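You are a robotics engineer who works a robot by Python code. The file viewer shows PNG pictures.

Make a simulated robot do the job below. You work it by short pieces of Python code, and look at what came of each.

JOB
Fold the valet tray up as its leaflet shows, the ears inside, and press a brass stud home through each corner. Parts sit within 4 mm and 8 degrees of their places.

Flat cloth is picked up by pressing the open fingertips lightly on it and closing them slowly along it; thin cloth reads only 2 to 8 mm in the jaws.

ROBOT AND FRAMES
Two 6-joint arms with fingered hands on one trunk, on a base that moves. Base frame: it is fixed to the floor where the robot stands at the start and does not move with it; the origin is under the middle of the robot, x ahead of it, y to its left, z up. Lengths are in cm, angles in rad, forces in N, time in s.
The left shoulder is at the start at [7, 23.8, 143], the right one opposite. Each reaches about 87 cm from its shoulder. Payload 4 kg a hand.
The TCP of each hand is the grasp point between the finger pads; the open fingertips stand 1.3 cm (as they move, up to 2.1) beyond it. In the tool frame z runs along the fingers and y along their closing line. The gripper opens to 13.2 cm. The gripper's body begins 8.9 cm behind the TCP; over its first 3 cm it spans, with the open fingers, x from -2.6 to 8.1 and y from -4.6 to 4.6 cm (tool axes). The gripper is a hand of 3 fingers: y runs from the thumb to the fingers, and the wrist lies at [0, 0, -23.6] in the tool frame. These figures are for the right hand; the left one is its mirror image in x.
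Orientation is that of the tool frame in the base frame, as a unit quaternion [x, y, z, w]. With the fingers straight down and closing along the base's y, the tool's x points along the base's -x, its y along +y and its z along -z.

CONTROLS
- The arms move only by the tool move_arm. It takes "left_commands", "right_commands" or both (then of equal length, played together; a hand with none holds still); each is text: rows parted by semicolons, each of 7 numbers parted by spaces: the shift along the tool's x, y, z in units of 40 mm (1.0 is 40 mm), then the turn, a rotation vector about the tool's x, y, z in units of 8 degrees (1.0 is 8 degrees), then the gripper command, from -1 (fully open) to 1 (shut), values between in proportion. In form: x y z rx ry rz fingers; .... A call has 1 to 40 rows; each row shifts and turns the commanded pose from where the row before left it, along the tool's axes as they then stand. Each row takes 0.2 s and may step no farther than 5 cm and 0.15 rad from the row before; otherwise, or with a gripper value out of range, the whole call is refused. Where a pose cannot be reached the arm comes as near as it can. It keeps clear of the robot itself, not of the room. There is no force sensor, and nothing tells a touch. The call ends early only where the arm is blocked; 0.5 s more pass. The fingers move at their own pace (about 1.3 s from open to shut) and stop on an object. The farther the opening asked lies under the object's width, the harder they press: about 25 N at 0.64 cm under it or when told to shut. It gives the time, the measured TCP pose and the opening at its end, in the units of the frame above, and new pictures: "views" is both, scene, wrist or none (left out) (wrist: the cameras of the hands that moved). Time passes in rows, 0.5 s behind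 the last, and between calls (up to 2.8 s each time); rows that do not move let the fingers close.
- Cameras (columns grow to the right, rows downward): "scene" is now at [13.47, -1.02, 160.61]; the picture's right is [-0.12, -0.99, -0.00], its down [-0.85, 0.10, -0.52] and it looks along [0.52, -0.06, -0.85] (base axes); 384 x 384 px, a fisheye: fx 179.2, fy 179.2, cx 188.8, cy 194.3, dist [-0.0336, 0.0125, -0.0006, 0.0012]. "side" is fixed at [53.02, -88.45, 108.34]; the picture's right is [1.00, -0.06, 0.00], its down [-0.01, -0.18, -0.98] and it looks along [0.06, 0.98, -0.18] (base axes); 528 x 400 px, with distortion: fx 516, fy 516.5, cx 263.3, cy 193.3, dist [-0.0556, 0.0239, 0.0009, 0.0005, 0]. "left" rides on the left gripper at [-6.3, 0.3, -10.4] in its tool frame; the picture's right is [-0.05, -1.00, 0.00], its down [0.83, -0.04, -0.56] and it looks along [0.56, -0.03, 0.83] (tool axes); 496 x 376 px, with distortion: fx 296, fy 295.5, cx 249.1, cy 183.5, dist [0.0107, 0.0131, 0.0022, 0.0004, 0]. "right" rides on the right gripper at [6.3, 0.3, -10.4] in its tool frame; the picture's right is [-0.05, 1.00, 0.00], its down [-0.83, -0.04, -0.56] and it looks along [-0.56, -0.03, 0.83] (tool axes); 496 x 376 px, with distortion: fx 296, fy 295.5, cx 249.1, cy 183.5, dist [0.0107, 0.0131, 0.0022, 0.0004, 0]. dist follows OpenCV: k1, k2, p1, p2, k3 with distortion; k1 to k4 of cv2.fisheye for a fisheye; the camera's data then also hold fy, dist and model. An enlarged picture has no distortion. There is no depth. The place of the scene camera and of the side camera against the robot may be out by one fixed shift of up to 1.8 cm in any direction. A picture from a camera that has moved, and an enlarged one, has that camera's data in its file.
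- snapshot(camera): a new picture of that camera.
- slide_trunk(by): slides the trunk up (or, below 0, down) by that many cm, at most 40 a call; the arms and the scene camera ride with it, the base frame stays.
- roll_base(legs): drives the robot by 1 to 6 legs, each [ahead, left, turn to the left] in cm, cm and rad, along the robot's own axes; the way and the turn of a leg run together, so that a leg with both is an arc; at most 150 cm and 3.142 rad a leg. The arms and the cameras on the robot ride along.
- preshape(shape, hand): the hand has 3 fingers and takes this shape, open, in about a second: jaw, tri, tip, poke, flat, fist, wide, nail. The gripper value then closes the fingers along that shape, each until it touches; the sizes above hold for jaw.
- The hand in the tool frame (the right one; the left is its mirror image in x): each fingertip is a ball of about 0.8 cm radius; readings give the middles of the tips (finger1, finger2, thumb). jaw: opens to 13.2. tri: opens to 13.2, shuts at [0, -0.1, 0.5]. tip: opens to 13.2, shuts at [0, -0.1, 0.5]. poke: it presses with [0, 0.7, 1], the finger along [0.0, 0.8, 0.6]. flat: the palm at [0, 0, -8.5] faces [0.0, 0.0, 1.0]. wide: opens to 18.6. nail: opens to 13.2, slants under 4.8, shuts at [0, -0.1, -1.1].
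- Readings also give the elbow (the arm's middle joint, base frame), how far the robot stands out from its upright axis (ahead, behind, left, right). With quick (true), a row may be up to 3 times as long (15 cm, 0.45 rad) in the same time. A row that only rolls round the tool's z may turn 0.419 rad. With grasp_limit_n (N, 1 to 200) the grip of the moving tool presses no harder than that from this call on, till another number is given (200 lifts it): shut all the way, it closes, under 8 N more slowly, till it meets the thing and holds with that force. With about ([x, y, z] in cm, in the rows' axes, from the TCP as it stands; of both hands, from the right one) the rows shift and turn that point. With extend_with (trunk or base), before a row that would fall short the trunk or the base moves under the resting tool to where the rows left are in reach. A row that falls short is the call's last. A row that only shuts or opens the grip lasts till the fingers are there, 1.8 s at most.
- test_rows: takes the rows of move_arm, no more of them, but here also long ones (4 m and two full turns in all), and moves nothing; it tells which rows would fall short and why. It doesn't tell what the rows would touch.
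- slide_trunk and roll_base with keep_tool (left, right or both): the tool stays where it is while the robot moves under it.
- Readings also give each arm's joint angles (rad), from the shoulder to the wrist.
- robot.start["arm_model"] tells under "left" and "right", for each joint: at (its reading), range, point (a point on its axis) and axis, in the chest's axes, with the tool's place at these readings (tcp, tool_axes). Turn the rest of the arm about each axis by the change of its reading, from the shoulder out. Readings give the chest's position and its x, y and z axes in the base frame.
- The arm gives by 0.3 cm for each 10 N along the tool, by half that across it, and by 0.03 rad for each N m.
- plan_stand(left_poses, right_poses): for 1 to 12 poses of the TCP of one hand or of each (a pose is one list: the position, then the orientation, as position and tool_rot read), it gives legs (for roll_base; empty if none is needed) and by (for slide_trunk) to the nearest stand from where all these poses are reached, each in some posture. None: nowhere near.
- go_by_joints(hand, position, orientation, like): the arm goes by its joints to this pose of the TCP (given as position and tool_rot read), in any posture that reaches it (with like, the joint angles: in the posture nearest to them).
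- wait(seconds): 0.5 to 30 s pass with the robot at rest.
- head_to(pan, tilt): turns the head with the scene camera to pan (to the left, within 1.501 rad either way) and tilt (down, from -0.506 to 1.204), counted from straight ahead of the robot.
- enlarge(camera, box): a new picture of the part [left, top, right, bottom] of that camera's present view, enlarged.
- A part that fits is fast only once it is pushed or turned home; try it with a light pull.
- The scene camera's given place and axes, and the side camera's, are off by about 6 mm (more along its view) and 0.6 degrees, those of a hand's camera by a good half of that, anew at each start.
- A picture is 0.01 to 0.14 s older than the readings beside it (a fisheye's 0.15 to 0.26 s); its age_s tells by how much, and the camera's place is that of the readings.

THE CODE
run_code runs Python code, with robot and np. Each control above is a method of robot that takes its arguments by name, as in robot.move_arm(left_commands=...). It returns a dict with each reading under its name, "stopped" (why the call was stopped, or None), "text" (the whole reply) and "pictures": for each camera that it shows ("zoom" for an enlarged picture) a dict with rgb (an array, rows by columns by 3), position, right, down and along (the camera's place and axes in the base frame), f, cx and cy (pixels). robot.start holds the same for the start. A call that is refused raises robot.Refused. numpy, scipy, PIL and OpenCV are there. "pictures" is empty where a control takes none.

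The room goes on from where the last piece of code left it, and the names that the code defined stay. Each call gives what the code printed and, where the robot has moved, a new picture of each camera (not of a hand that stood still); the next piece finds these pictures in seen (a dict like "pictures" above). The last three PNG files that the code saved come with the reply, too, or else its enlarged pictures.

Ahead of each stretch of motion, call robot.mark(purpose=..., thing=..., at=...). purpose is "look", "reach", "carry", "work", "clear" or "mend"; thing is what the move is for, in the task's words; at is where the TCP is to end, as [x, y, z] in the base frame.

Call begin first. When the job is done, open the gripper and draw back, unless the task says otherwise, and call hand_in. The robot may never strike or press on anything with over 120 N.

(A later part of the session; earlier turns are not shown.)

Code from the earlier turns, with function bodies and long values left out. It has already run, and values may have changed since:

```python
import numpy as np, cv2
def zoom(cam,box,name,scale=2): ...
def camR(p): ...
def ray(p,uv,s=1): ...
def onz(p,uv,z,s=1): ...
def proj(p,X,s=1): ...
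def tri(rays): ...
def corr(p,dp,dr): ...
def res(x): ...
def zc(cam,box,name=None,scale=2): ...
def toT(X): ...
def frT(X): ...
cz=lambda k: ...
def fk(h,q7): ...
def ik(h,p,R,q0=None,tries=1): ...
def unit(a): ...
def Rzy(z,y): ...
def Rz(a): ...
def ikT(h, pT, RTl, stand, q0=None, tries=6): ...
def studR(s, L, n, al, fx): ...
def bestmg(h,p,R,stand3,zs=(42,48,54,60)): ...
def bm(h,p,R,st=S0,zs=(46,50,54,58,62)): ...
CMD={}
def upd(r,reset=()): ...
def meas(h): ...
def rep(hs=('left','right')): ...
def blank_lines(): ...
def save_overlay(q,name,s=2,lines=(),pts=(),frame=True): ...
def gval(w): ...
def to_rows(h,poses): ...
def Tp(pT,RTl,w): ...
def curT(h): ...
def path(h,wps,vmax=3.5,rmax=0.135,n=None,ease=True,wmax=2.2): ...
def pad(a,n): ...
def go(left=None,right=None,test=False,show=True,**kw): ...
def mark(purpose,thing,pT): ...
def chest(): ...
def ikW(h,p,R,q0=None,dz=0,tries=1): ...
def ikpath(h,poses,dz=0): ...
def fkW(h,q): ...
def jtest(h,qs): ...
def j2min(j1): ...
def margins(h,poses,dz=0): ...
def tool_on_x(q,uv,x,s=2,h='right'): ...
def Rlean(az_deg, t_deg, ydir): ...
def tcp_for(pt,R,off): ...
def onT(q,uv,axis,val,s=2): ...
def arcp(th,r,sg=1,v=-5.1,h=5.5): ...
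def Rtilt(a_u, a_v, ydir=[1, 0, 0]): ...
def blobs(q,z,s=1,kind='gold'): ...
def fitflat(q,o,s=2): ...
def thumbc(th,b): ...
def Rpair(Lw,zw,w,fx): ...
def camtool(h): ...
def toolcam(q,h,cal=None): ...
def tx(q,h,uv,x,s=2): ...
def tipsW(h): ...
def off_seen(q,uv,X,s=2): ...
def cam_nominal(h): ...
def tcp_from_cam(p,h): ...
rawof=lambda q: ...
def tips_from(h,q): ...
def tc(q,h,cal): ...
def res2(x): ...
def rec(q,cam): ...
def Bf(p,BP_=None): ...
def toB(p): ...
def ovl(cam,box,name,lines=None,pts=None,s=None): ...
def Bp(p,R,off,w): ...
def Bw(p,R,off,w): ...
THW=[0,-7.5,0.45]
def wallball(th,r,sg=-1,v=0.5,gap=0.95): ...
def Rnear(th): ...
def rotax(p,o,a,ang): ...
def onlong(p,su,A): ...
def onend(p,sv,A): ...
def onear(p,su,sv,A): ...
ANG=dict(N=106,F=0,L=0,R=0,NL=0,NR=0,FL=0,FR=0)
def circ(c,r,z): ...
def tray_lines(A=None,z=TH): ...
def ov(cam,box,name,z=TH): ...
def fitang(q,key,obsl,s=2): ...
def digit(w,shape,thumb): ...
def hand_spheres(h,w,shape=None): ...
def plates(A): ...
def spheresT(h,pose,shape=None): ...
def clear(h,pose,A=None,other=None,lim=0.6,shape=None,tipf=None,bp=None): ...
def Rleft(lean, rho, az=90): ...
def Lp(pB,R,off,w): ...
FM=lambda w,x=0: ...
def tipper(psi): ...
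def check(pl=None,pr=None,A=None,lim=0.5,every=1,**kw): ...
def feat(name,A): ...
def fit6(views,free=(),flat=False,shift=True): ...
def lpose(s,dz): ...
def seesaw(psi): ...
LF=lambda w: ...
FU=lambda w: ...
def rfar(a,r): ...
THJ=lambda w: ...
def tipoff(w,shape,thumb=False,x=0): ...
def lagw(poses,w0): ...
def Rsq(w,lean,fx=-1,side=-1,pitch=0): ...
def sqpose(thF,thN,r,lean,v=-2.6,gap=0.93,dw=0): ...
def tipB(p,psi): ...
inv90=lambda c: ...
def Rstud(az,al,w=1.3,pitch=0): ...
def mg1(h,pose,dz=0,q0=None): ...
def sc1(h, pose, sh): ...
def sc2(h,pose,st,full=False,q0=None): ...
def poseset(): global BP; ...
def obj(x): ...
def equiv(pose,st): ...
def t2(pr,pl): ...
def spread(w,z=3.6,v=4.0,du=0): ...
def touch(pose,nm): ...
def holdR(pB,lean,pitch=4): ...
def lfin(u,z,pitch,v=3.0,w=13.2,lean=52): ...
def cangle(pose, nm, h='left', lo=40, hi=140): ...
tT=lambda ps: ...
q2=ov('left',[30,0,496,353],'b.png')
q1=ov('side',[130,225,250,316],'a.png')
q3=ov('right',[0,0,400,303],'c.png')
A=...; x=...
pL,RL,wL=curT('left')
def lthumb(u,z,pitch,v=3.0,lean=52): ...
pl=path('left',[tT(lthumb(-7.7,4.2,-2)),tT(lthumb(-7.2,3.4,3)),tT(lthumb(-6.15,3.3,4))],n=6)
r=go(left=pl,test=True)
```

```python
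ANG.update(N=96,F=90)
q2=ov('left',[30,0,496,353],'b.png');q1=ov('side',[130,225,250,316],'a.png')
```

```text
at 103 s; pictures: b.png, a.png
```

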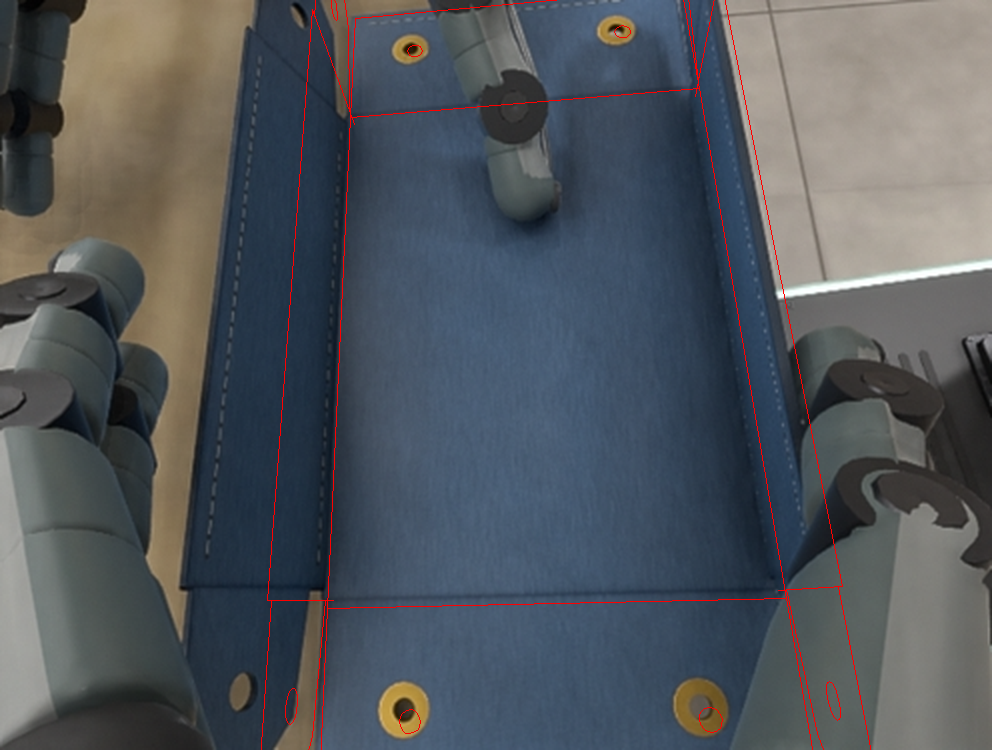

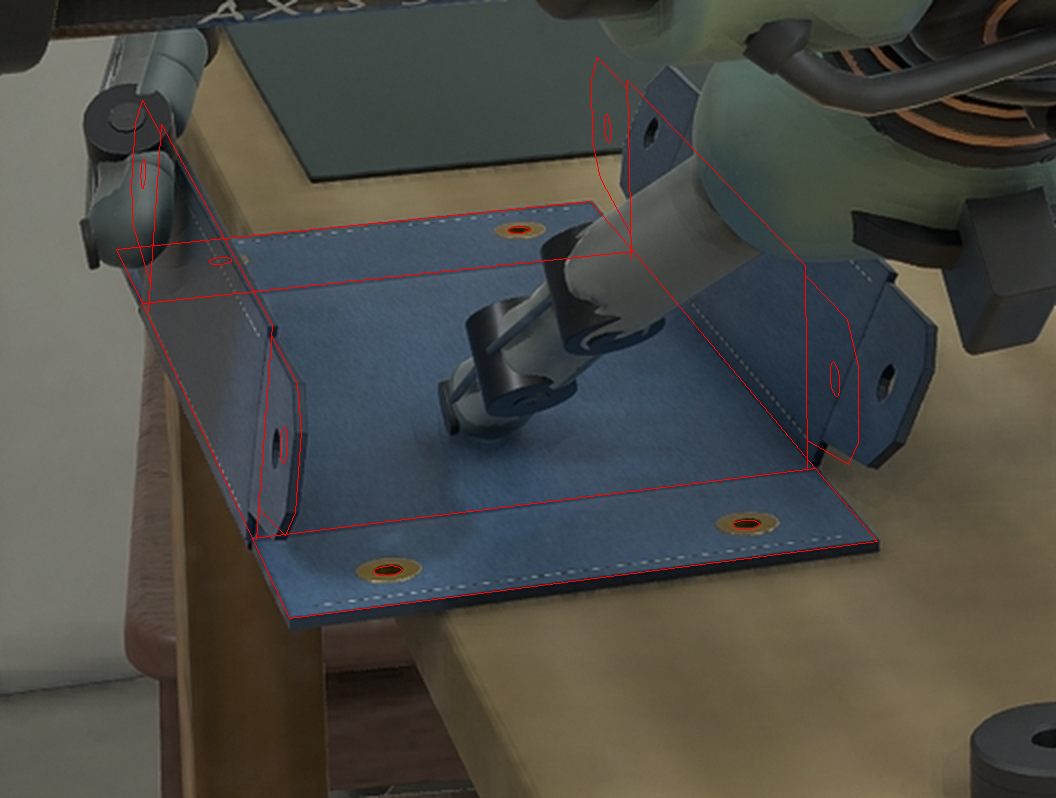

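```python
pl=[lthumb(u,z,4) for u,z in[(-5.8,3.3),(-5.2,3.3),(-4.7,3.3),(-4.42,3.3)]]
print(cangle(pl[-1],'N',hi=140))
r=go(left=pl,test=True)
if 'fall short' not in r['text']:
    mark('mend','near long wall of the valet tray',toT(pl[-1][0]));go(left=pl)
ANG.update(N=123,F=68)
q1=ov('side',[130,225,250,316],'a.png')
```

```text
(np.float64(125.5), 'th tip')
4 rows: every row is in reach
left fingertips at the last pose, as now bent (base frame): [[52.4, 6.6, 84.2], [52.3, 8.1, 82.2], [37.9, 3.9, 81.3]]
left T [-3.84  8.44  4.73] err [-0.21  0.01  0.16] rot err deg [-0.19  0.2  -0.25] w 13.17 tips [[-1.15, 7.42, 0.44], [1.23, 7.35, 0.53], [0.02, -7.56, 0.35]] q [0.25, 0.014, 0.0, 1.374, 0.93, -1.641, -0.154]
t 104.5 chest [2.23, -17.69, 128.7] base [2.49, -17.82, 0.388]
at 104 s; pictures: scene, left, side, a.png
```

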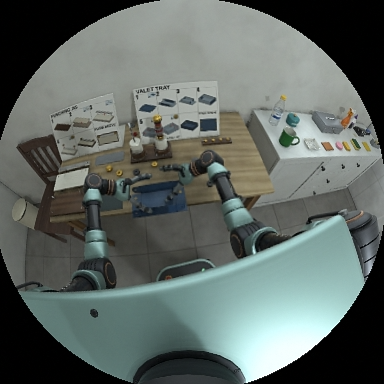

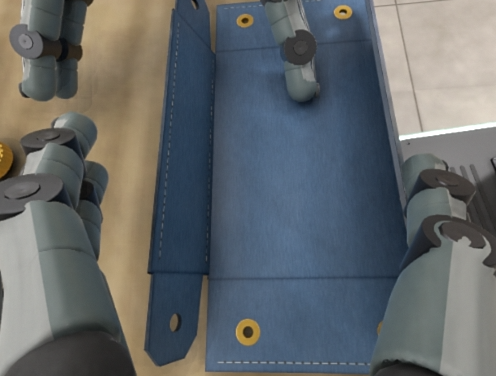

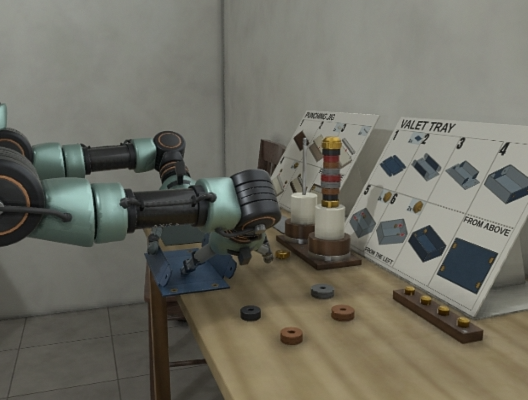

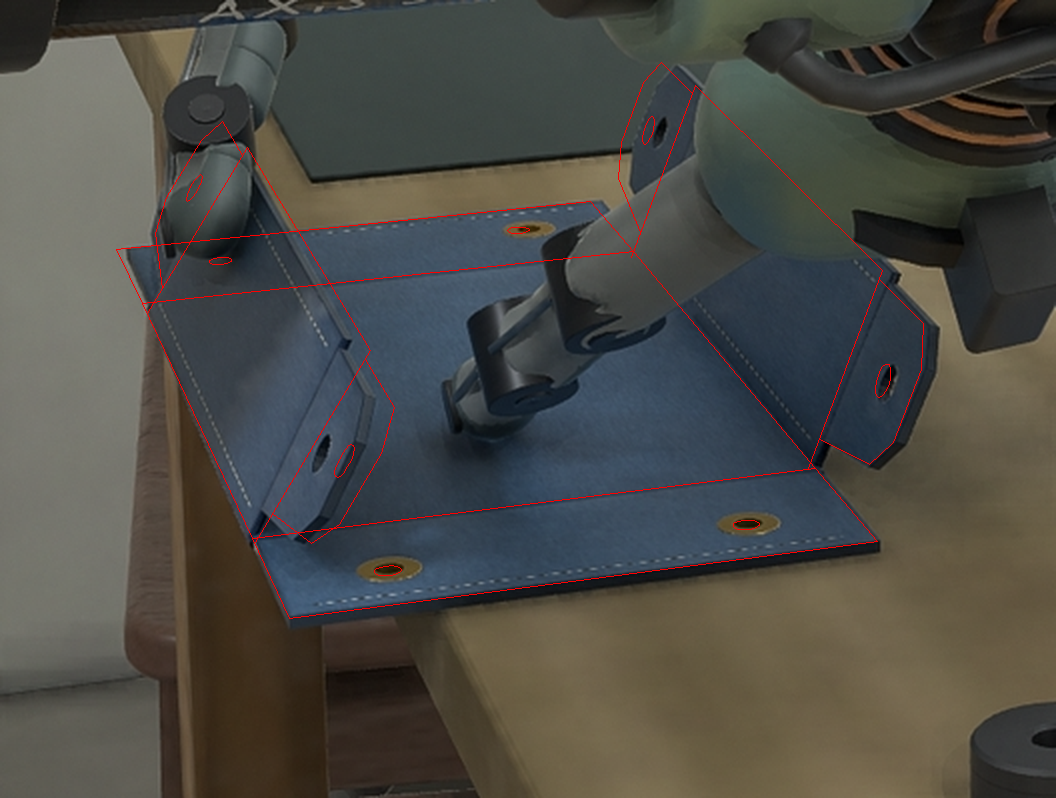

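```python
pl=[lthumb(u,z,4) for u,z in[(-4.15,3.22),(-4.0,3.15)]]
mark('mend','near long wall of the valet tray',toT(pl[-1][0]));go(left=pl,show=False)
qa=ov('side',[130,225,250,316],'c.png')
pl=path('left',[tT(lthumb(-5.2,3.5,3)),tT(lfin(7.6,3.2,-3)),tT(lfin(6.0,3.3,-4)),tT(lfin(4.45,3.3,-4))],n=9)
print(cangle(pl[-1],'F',hi=140),clear('right',CMD['right'],dict(ANG,F=127),pl[-1],0.6))
r=go(left=pl,test=True)
if 'fall short' not in r['text']:
    mark('mend','far long wall of the valet tray',toT(pl[-1][0]));go(left=pl)
ANG.update(N=92,F=123)
q2=ov('left',[30,0,496,353],'b.png');q1=ov('side',[130,225,250,316],'a.png')
```

```text
(np.float64(124.0), 'f+ tip') {'table': [(-0.5, 'th nail'), (-0.5, 'th tip'), (-0.15, 'th dist')], 'base': [(-0.71, 'th tip'), (-0.36, 'th dist'), (-0.11, 'th nail')]}
9 rows: every row is in reach
left fingertips at the last pose, as now bent (base frame): [[46.9, 5.0, 83.1], [46.6, 6.3, 81.2], [32.2, 2.1, 82.3]]
left T [-9.49  8.71  4.49] err [ 0.07  0.21 -0.09] rot err deg [ 0.29 -0.23  0.02] w 13.17 tips [[-1.15, 7.42, 0.44], [1.16, 7.56, 0.36], [0.06, -7.53, 0.39]] q [0.122, 0.026, 0.0, 1.543, 0.937, -1.74, -0.014]
t 107.5 chest [2.12, -17.59, 128.7] base [2.49, -17.82, 0.388]
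at 108 s; pictures: scene, left, side, c.png, b.png, a.png
```

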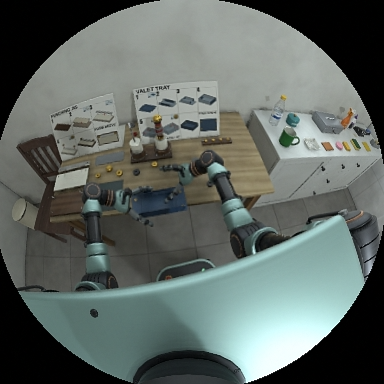

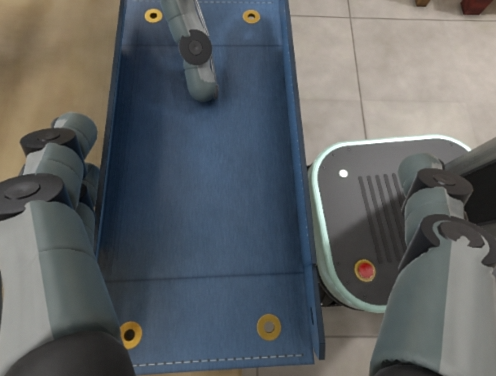

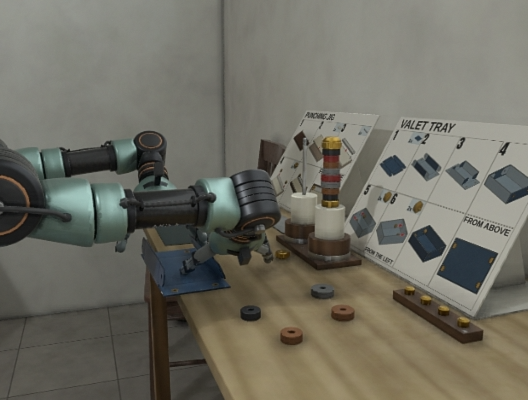

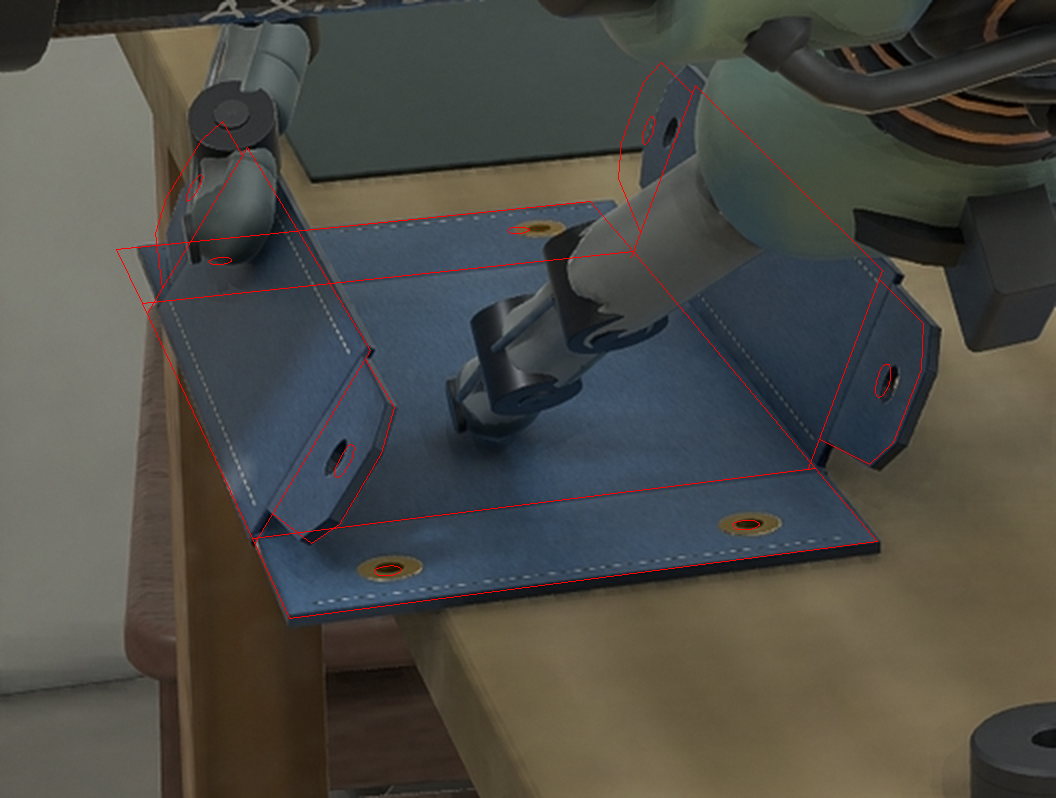

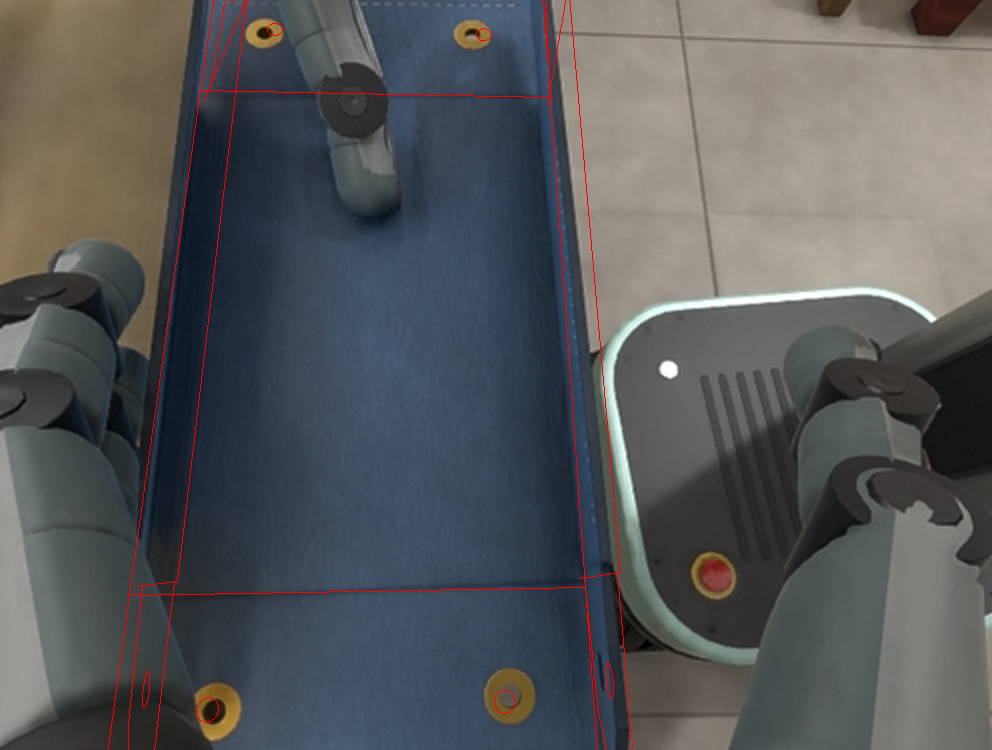

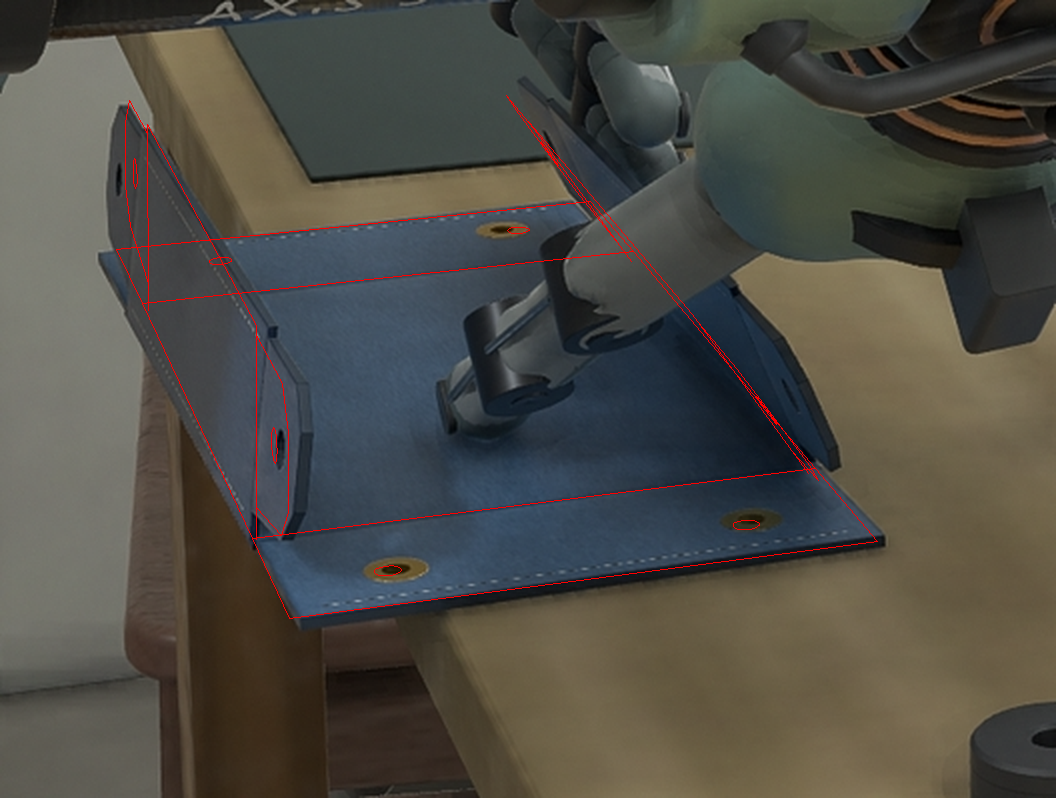

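```python
fit6([(qa,2,dict(gNR=(390,567),gFR=(750,523),eFR=(879,541),eNR=(287,614),gFL=(540,228),eNL=(137,247),lNR=(374,349),hNRo=(336,457),hFR=(890,382)),.05)],('N','F'),flat=True)
A,R,t,x=fit6([(q1,2,dict(gNR=(396,569),gFR=(751,520),eFR=(884,535),eNR=(298,618),gFL=(502,230),eNL=(100,252),lNR=(277,326),hNRo=(280,448),hNLo=(118,180),lFR=(730,287),hFR=(792,393)),.05),
 (q2,2,dict(gFL=(213,712),gNL=(510,696),gFR=(264,33),gNR=(472,34),hNL=(603,672),lNL=(601,564)),.2)],('N','F'),flat=True)
BP=np.array(x[:3]);ANG.update(N=A['N'],F=A['F'])
print(toB(toT(tipsW('left'))))
```

```text
t [-6.41  5.49  0.  ] yaw -1.73 tilts  {'N': 123.1, 'F': 66.7} shifts [-0.   -0.    0.01] max px 3.5
t [-6.76  5.52  0.  ] yaw 0.88 tilts  {'N': 96.5, 'F': 111.5} shifts [-0.02  0.    0.    0.24 -0.08 -0.09] max px 3.8
[[  4.64   1.63   5.11]
 [  4.88   3.11   3.34]
 [-10.21   3.52   4.22]]
at 108 s; pictures: none, as the robot has not moved
```

```python
pL,RL,wL=curT('left')
pl=[Tp(pL+[-0.72*s,0,-0.25*s],RL,13.2) for s in(.45,.85,1)]
mark('mend','far long wall of the valet tray',toT(pl[-1][0]));go(left=pl)
ANG.update(F=121)
q1=ov('side',[130,225,250,316],'a.png')
```

```text
left T [-10.2    8.66   4.43] err [0.08 0.16 0.1 ] rot err deg [ 0.31 -0.53  0.34] w 13.16 tips [[-1.15, 7.42, 0.44], [1.21, 7.33, 0.52], [0.06, -7.53, 0.39]] q [0.098, 0.028, 0.0, 1.566, 0.939, -1.737, -0.014]
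t 108.4 chest [2.1, -17.6, 128.7] base [2.49, -17.82, 0.388]
at 108 s; pictures: scene, left, side, a.png
```

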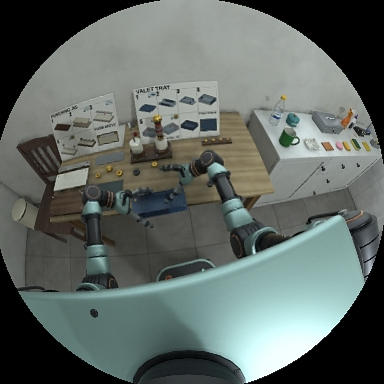

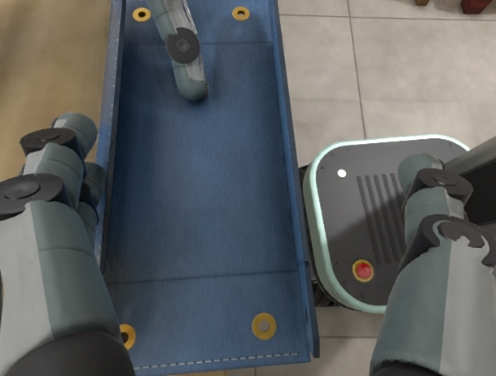

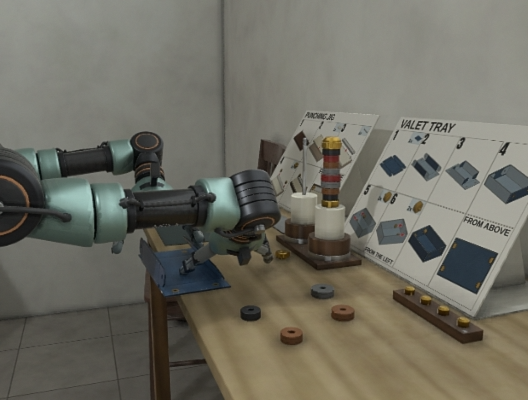

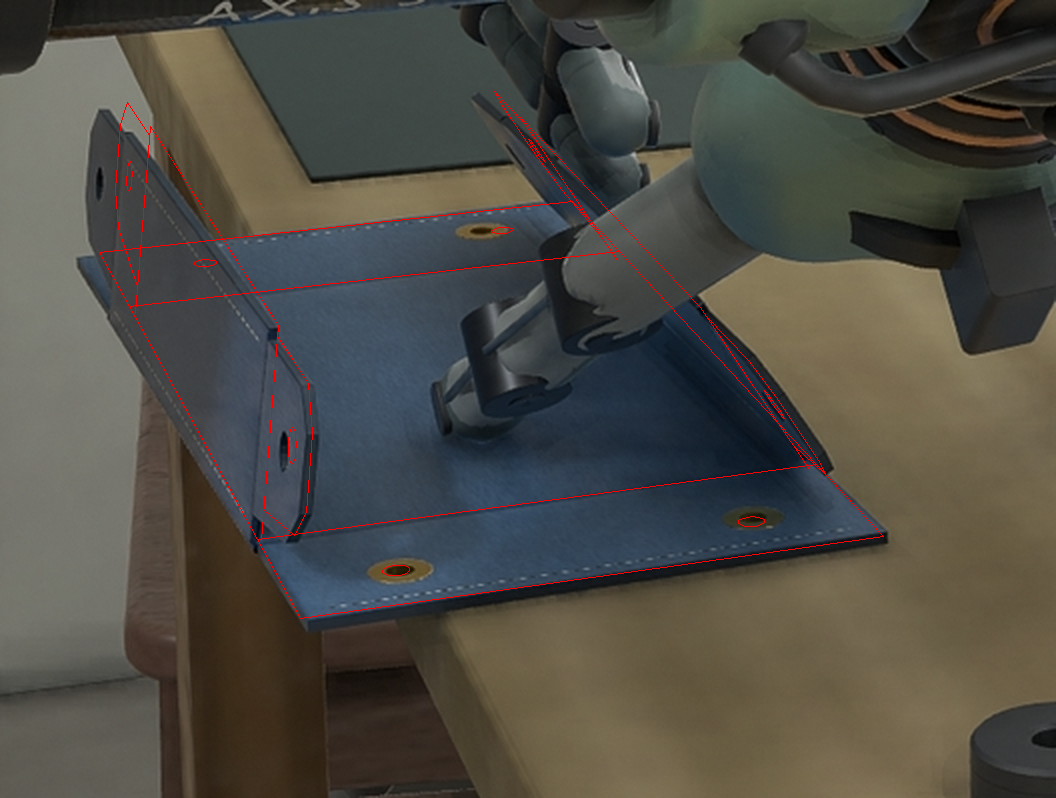

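```python
A,R,t,x=fit6([(q1,2,dict(gNR=(400,570),gFR=(753,518),eFR=(887,531),eNR=(307,621),gFL=(481,231),eNL=(79,258),lNR=(277,328),hNRo=(283,451),hNLo=(99,184),hFL=(513,155),lFR=(699,305)),.05)],('N','F'),flat=True)
BP=np.array(x[:3]);ANG.update(N=A['N'],F=A['F'])
ReL,offeL=Rsq(7.0,60,fx=1,side=1)
e0=Bw([0,9.4,3.15],ReL,offeL,13.2)
pL,RL,wL=curT('left')
m1=Bw([-1.3,3.4,3.4],Rsq(13.2,53,fx=1,side=1,pitch=np.radians(-2))[0],offeL,13.2)
m2=Bw([0,5.5,3.3],Rsq(11,56,fx=1,side=1)[0],offeL,13.2)
pl=path('left',[m1,m2,e0],n=9)
check(pl[3:],None,dict(ANG,F=92),lim=0.3)
r=go(left=pl,test=True)
if 'fall short' not in r['text']:
    mark('reach','ears of the valet tray',e0[0]);go(left=pl)
ANG.update(F=92)
```

```text
t [-6.96  5.59  0.  ] yaw 2.46 tilts  {'N': 95.8, 'F': 121.1} shifts [-0.    0.   -0.03] max px 3.3
0 left {'wallF': (0.24, 'f+ mid')}
L {'err': np.float64(0.0), 'j2': np.float64(0.24), 'lim': [1.3, 0.49, 1.07, 1.61, 0.37, 2.77], 'step': np.float64(0.05), 'qend': [0.18, 0.22, 1.33, 1.25, -1.62, -0.23]}
9 rows: every row is in reach
left fingertips at the last pose, as now bent (base frame): [[46.8, 12.2, 83.5], [46.7, 13.4, 81.5], [32.5, 8.8, 80.7]]
left T [-7.48 15.18  3.71] err [-0.06  0.09 -0.19] rot err deg [0.11 0.04 0.05] w 13.17 tips [[-1.15, 7.42, 0.44], [1.21, 7.33, 0.52], [0.06, -7.53, 0.39]] q [0.162, 0.22, 0.0, 1.351, 1.258, -1.621, -0.229]
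t 111.0 chest [2.19, -17.63, 128.74] base [2.49, -17.82, 0.388]
at 111 s; pictures: scene, left, side
```

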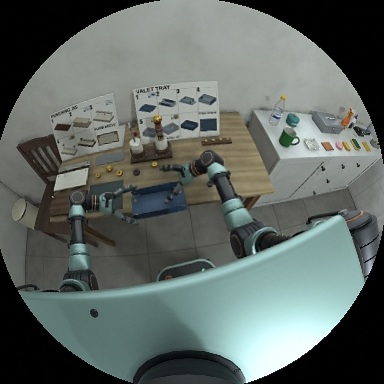

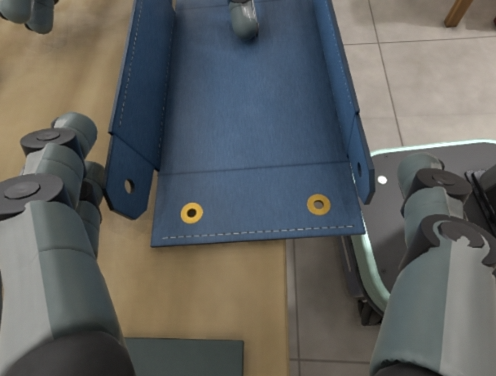

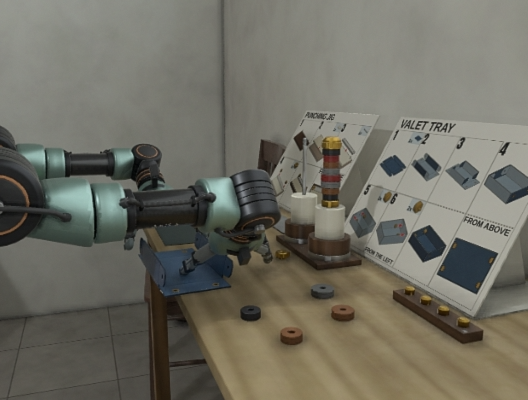

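```python
q1=ov('side',[130,225,250,316],'a.png');q2=ov('left',[70,60,430,333],'b.png')
```

```text
at 111 s; pictures: a.png, b.png
```

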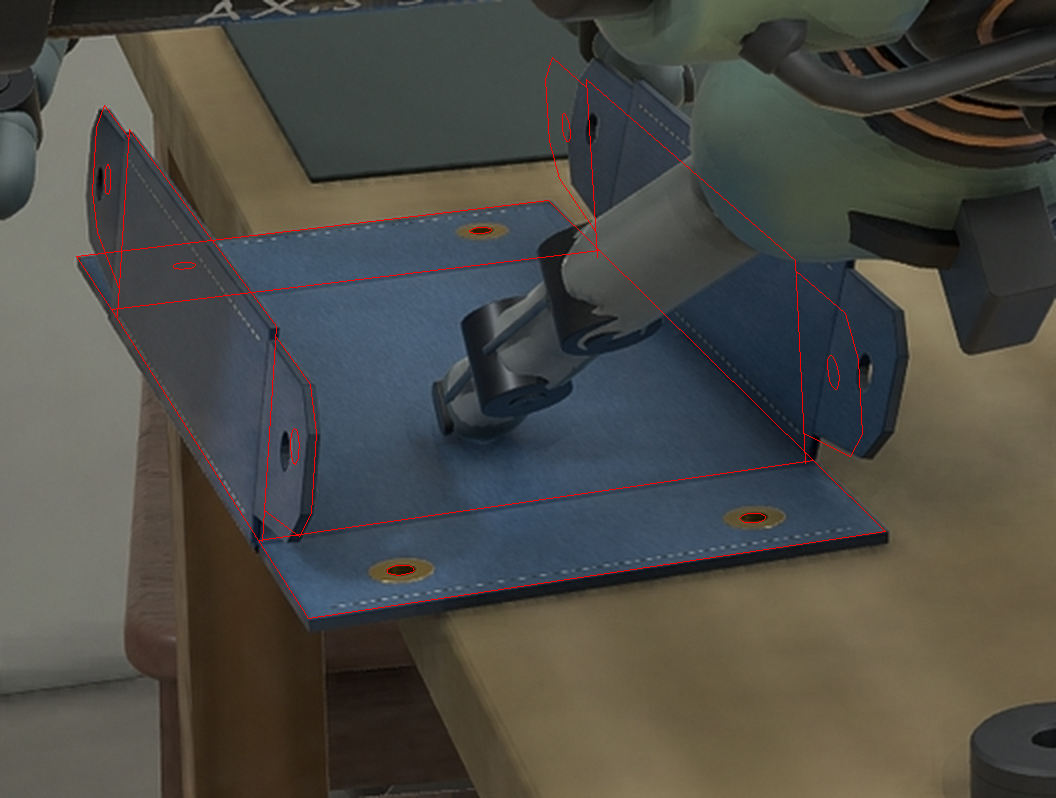

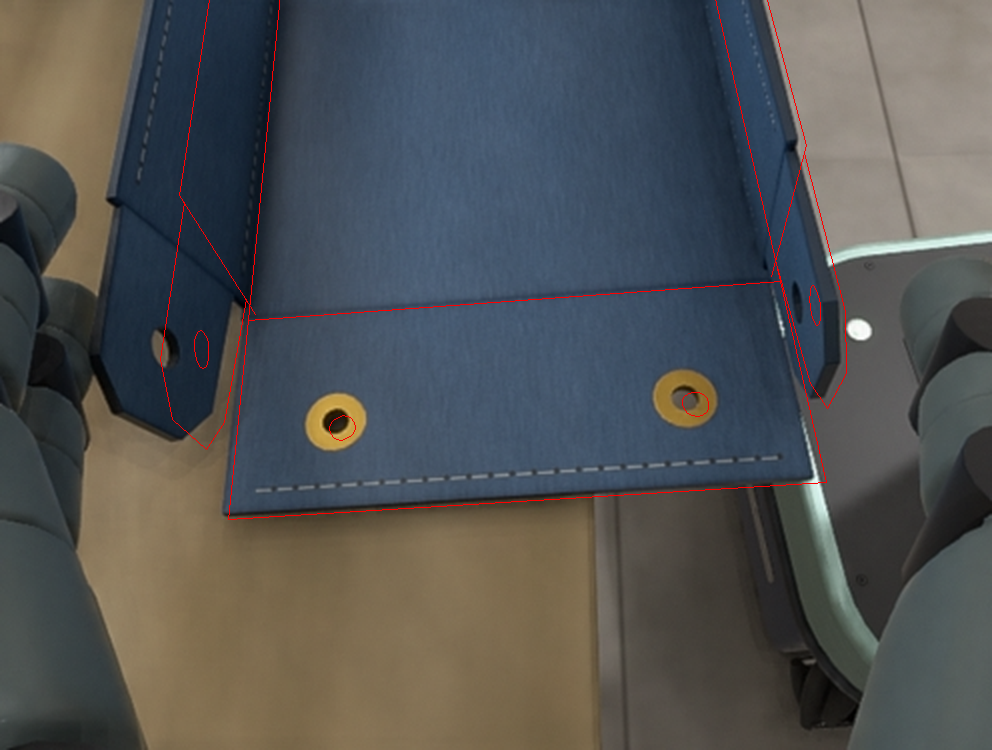

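```python
ANG.update(F=80,N=96)
def earL(v,w,z=3.3,du=0.45): return Bp([du,v,z],ReL,offeL,w)
pl=[earL(9.35,13.2),earL(9.35,10.5),earL(9.3,8),earL(9.25,5.3),earL(9.25,5.3)]
mark('work','ears of the valet tray',toT(pl[-1][0]));r=go(left=pl,grasp_limit_n=4);print(r['text'][:400])
```

```text
left T [-7.05 14.93  3.86] err [-0.09 -0.03 -0.19] rot err deg [ 0.09  0.08 -0.08] w 11.06 tips [[-1.25, 6.05, 0.72], [1.15, 6.2, 0.61], [0.02, -6.1, 0.53]] q [0.18, 0.215, 0.0, 1.333, 1.251, -1.623, -0.229]
t 112.8 chest [2.19, -17.63, 128.74] base [2.49, -17.82, 0.388]
time_s: 112.8
left_position: [39.97, 11.16, 81.88]
left_tool_rot: [0.546, 0.673, -0.259, 0.427]
left_grip_width: 11.06
left_shape: jaw
left_fingertips: [[-1.25, 6.05, 0.72], [1.15, 6.2, 0.61], [0.02, -6.1, 0.53]]
left_joint angles: [0.18, 0.215, 0.0, 1.333, 1.251, -1.623, -0.229]
left_elbow: [4.76, 16.52, 98.27]
right_position: [51.21, 0.47, 80.13]
right_tool_rot: [0.521, 0.73, 0.303, -0.323]
righ
at 113 s; pictures: scene, left, side
```

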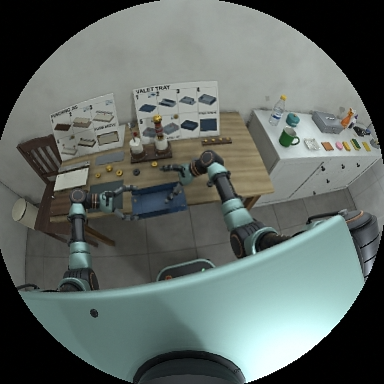

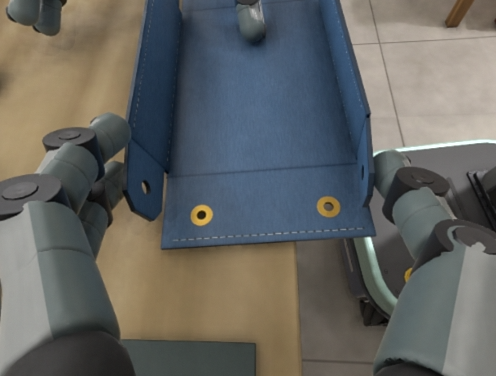

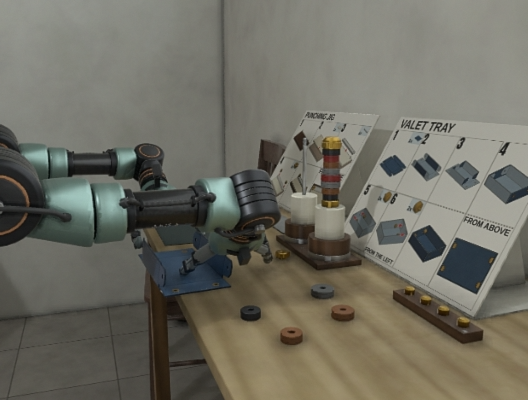

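```python
ANG.update(FL=60,NL=60)
q1=ov('side',[120,215,250,313],'a.png');q2=ov('left',[70,60,430,333],'b.png');print(robot.snapshot(camera='left')['text'][:300])
```

```text
taken
at 115 s; pictures: a.png, b.png
```

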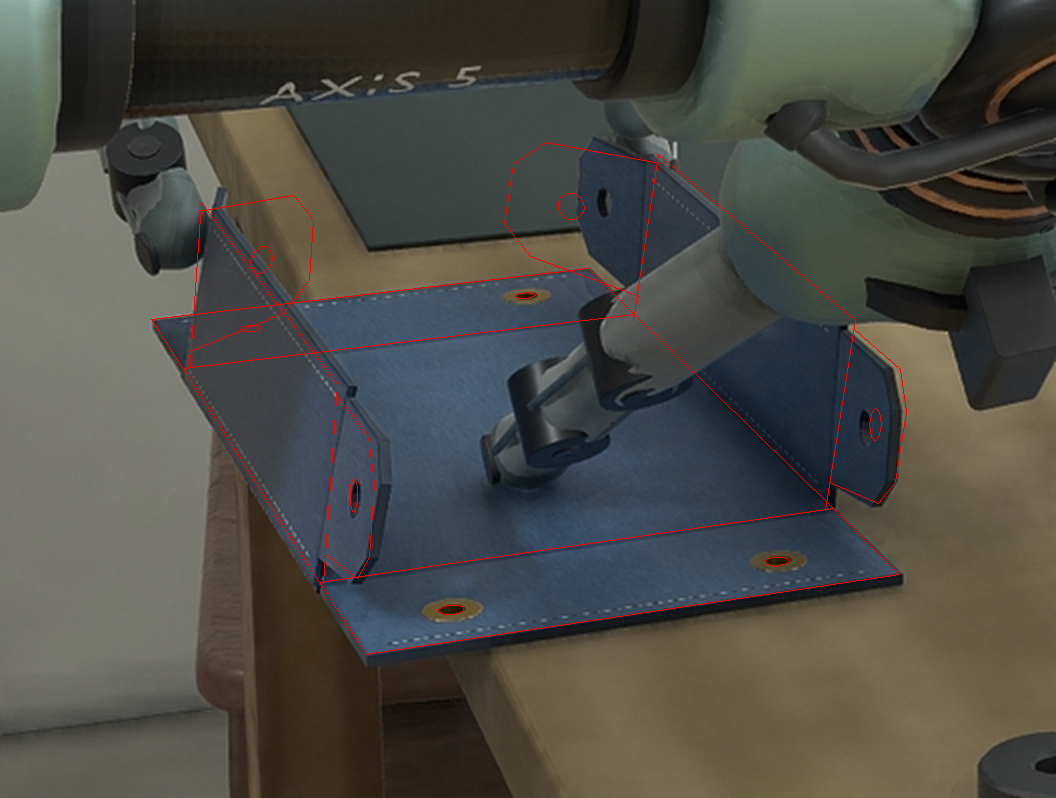

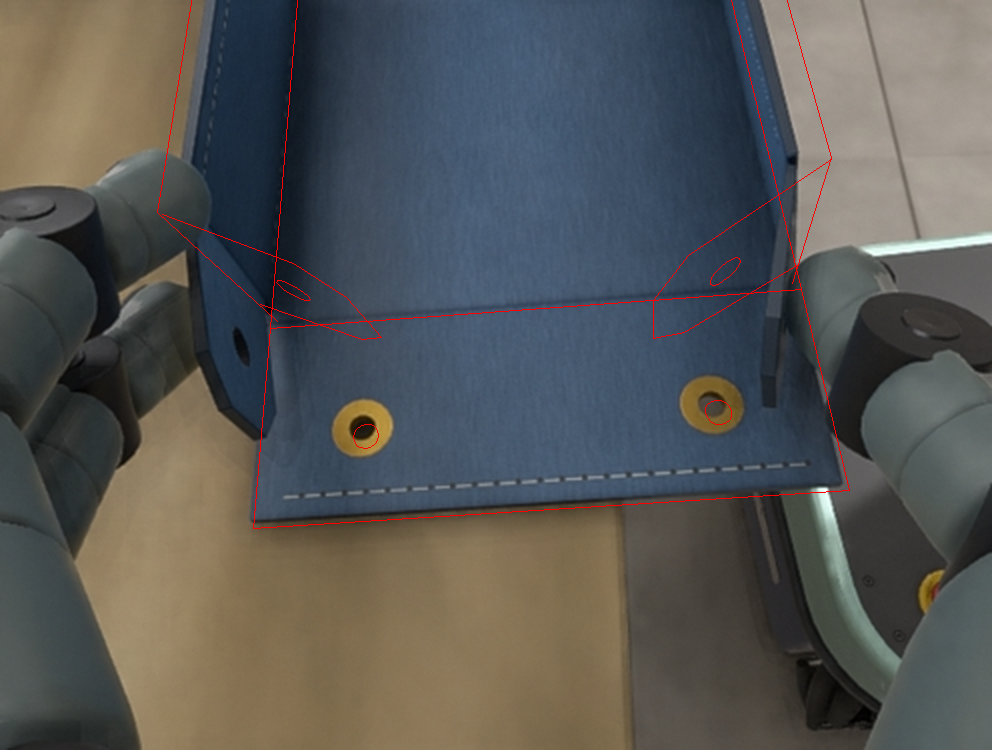

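```python
r=go(left=[earL(9.2,5.3)]*3,grasp_limit_n=15)
q2=ov('left',[70,60,430,333],'b.png')
```

```text
left T [-6.9  14.9   3.89] err [ 0.05 -0.   -0.16] rot err deg [ 0.02 -0.02  0.08] w 5.1 tips [[-1.21, 3.27, 0.45], [1.21, 3.64, 0.5], [-0.04, -3.27, 0.39]] q [0.18, 0.213, 0.0, 1.333, 1.248, -1.623, -0.229]
t 117.7 chest [2.2, -17.61, 128.74] base [2.49, -17.82, 0.388]
at 118 s; pictures: scene, left, side, b.png
```

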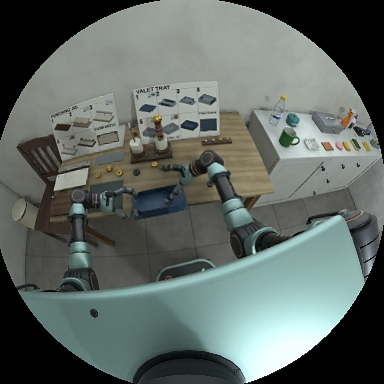

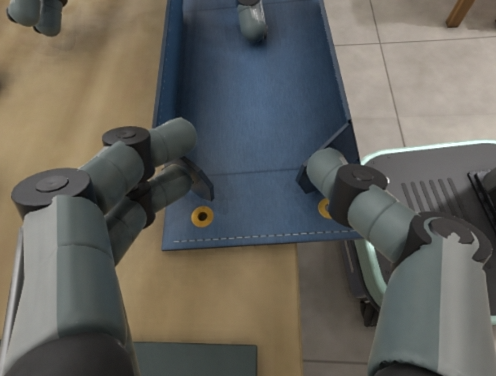

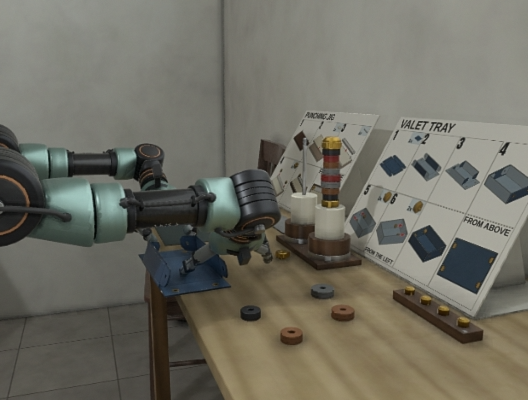

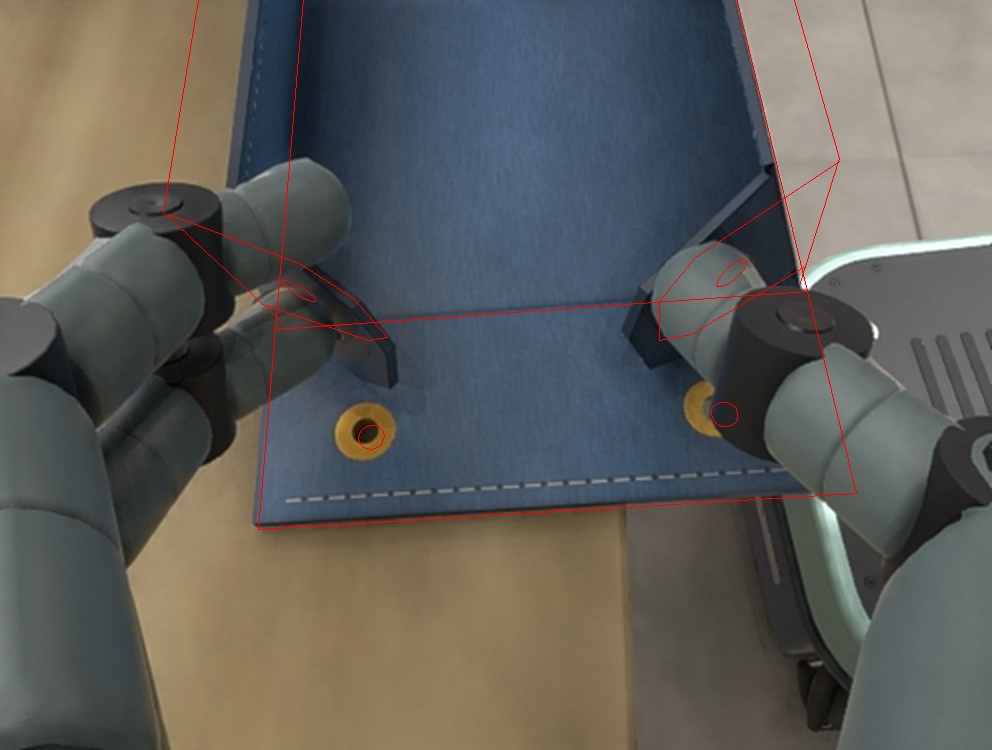

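```python
pl=[earL(v,5.3,z,du) for v,z,du in[(8.8,3.25,.42),(8.2,3.2,.38),(7.6,3.2,.33),(7.15,3.2,.3),(7.0,3.2,.3)]]
mark('work','ears of the valet tray',toT(pl[-1][0]));go(left=pl)
ANG.update(FL=120,NL=120,F=84,N=97)
q1=ov('side',[120,215,250,313],'a.png');q2=ov('left',[70,60,430,333],'b.png')
```

```text
left T [-7.   12.72  3.89] err [ 0.01  0.02 -0.06] rot err deg [0.11 0.04 0.05] w 5.09 tips [[-1.21, 3.42, 0.47], [1.21, 3.33, 0.5], [-0.05, -3.3, 0.44]] q [0.168, 0.164, 0.0, 1.361, 1.203, -1.614, -0.211]
t 119.2 chest [2.18, -17.61, 128.74] base [2.49, -17.82, 0.388]
at 119 s; pictures: scene, left, side, a.png, b.png
```

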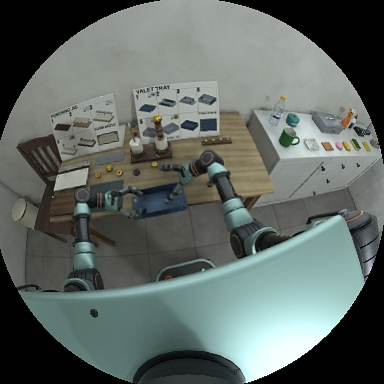

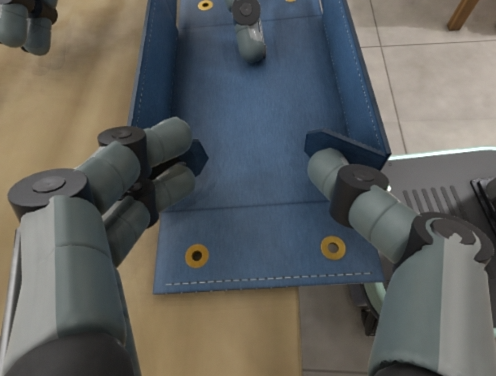

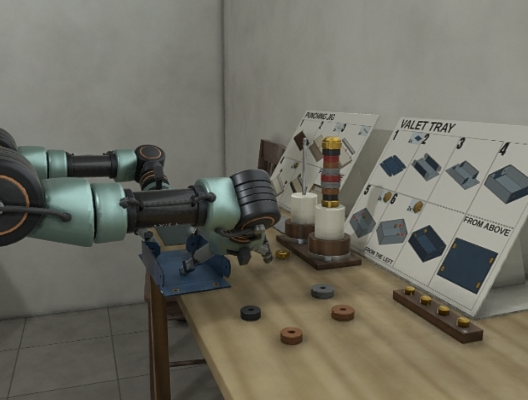

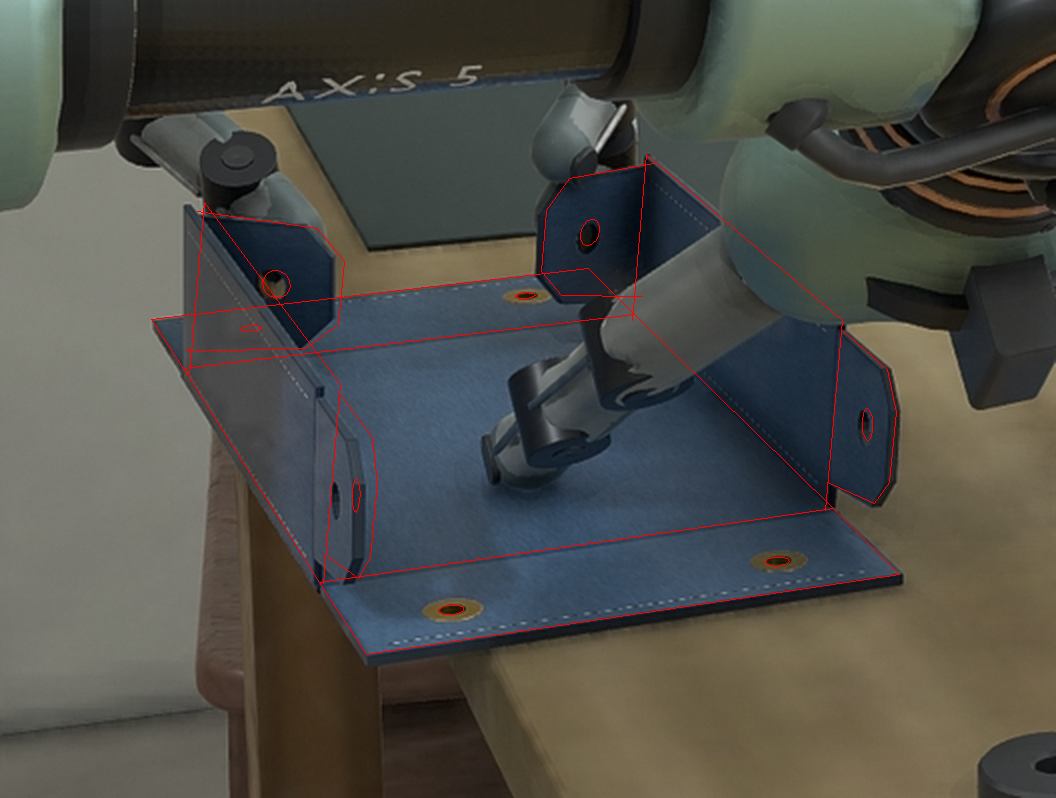

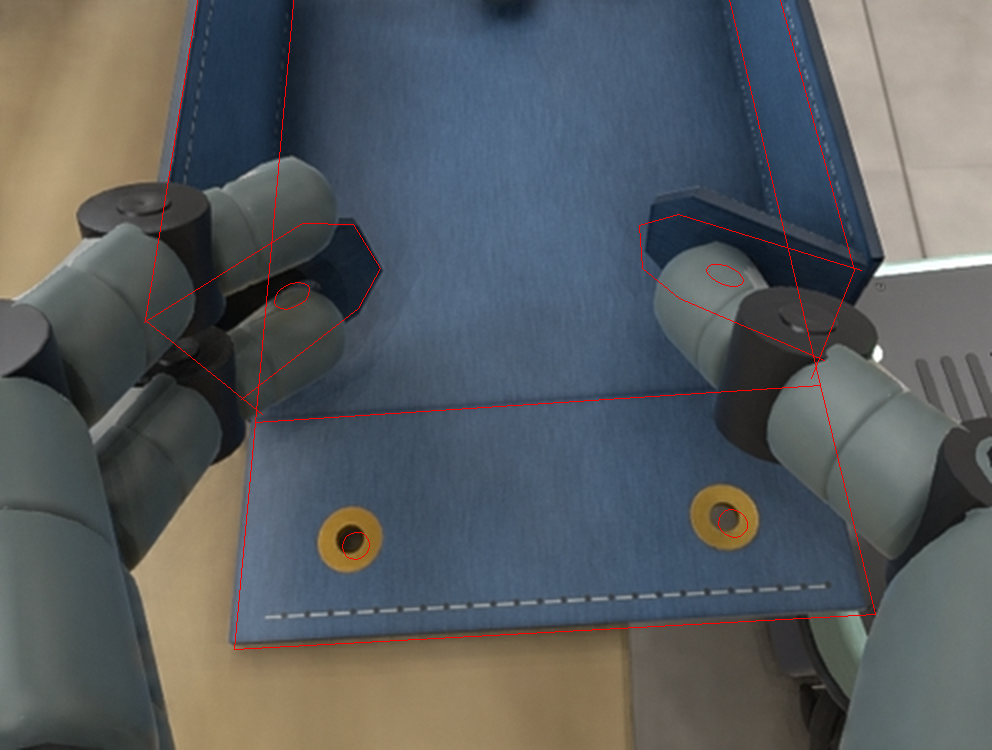

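```python
pl=[CMD['left']]*4+[earL(v,5.3,3.2,.3) for v in(7.4,8.2,9.0,9.6)]
mark('clear','ears of the valet tray',toT(pl[-1][0]));go(left=pl)
```

```text
left T [-7.22 15.27  3.98] err [-0.1  -0.04  0.03] rot err deg [ 0.12 -0.14  0.05] w 5.29 tips [[-1.2, 3.47, 0.5], [1.21, 3.33, 0.5], [0.04, -3.48, 0.46]] q [0.176, 0.223, 0.0, 1.33, 1.262, -1.621, -0.239]
t 121.4 chest [2.19, -17.64, 128.74] base [2.49, -17.83, 0.388]
at 121 s; pictures: scene, left, side
```

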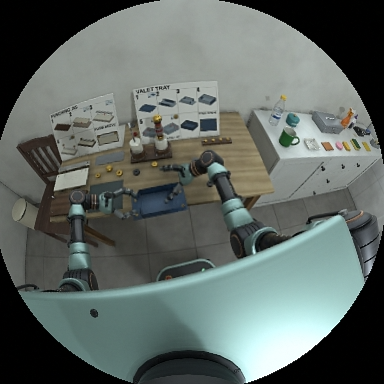

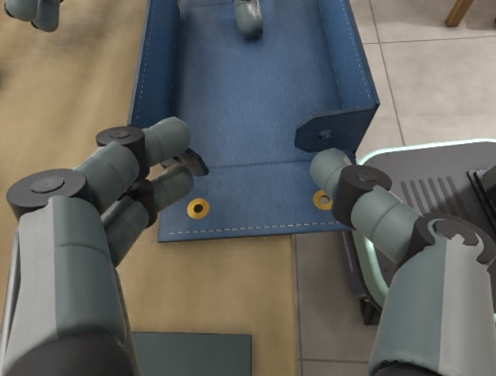

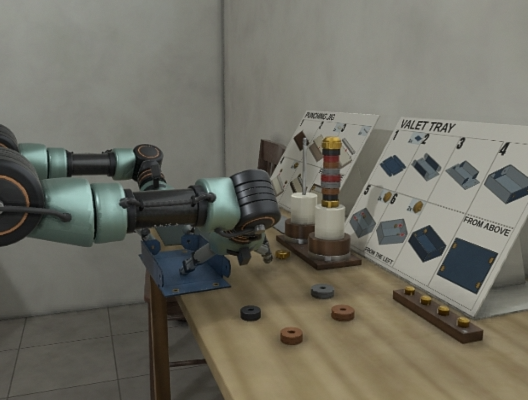

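```python
ANG.update(FL=85,NL=85,F=85,N=95)
q1=ov('side',[120,215,250,313],'a.png');q2=ov('left',[70,40,430,313],'b.png')
```

```text
at 121 s; pictures: a.png, b.png
```

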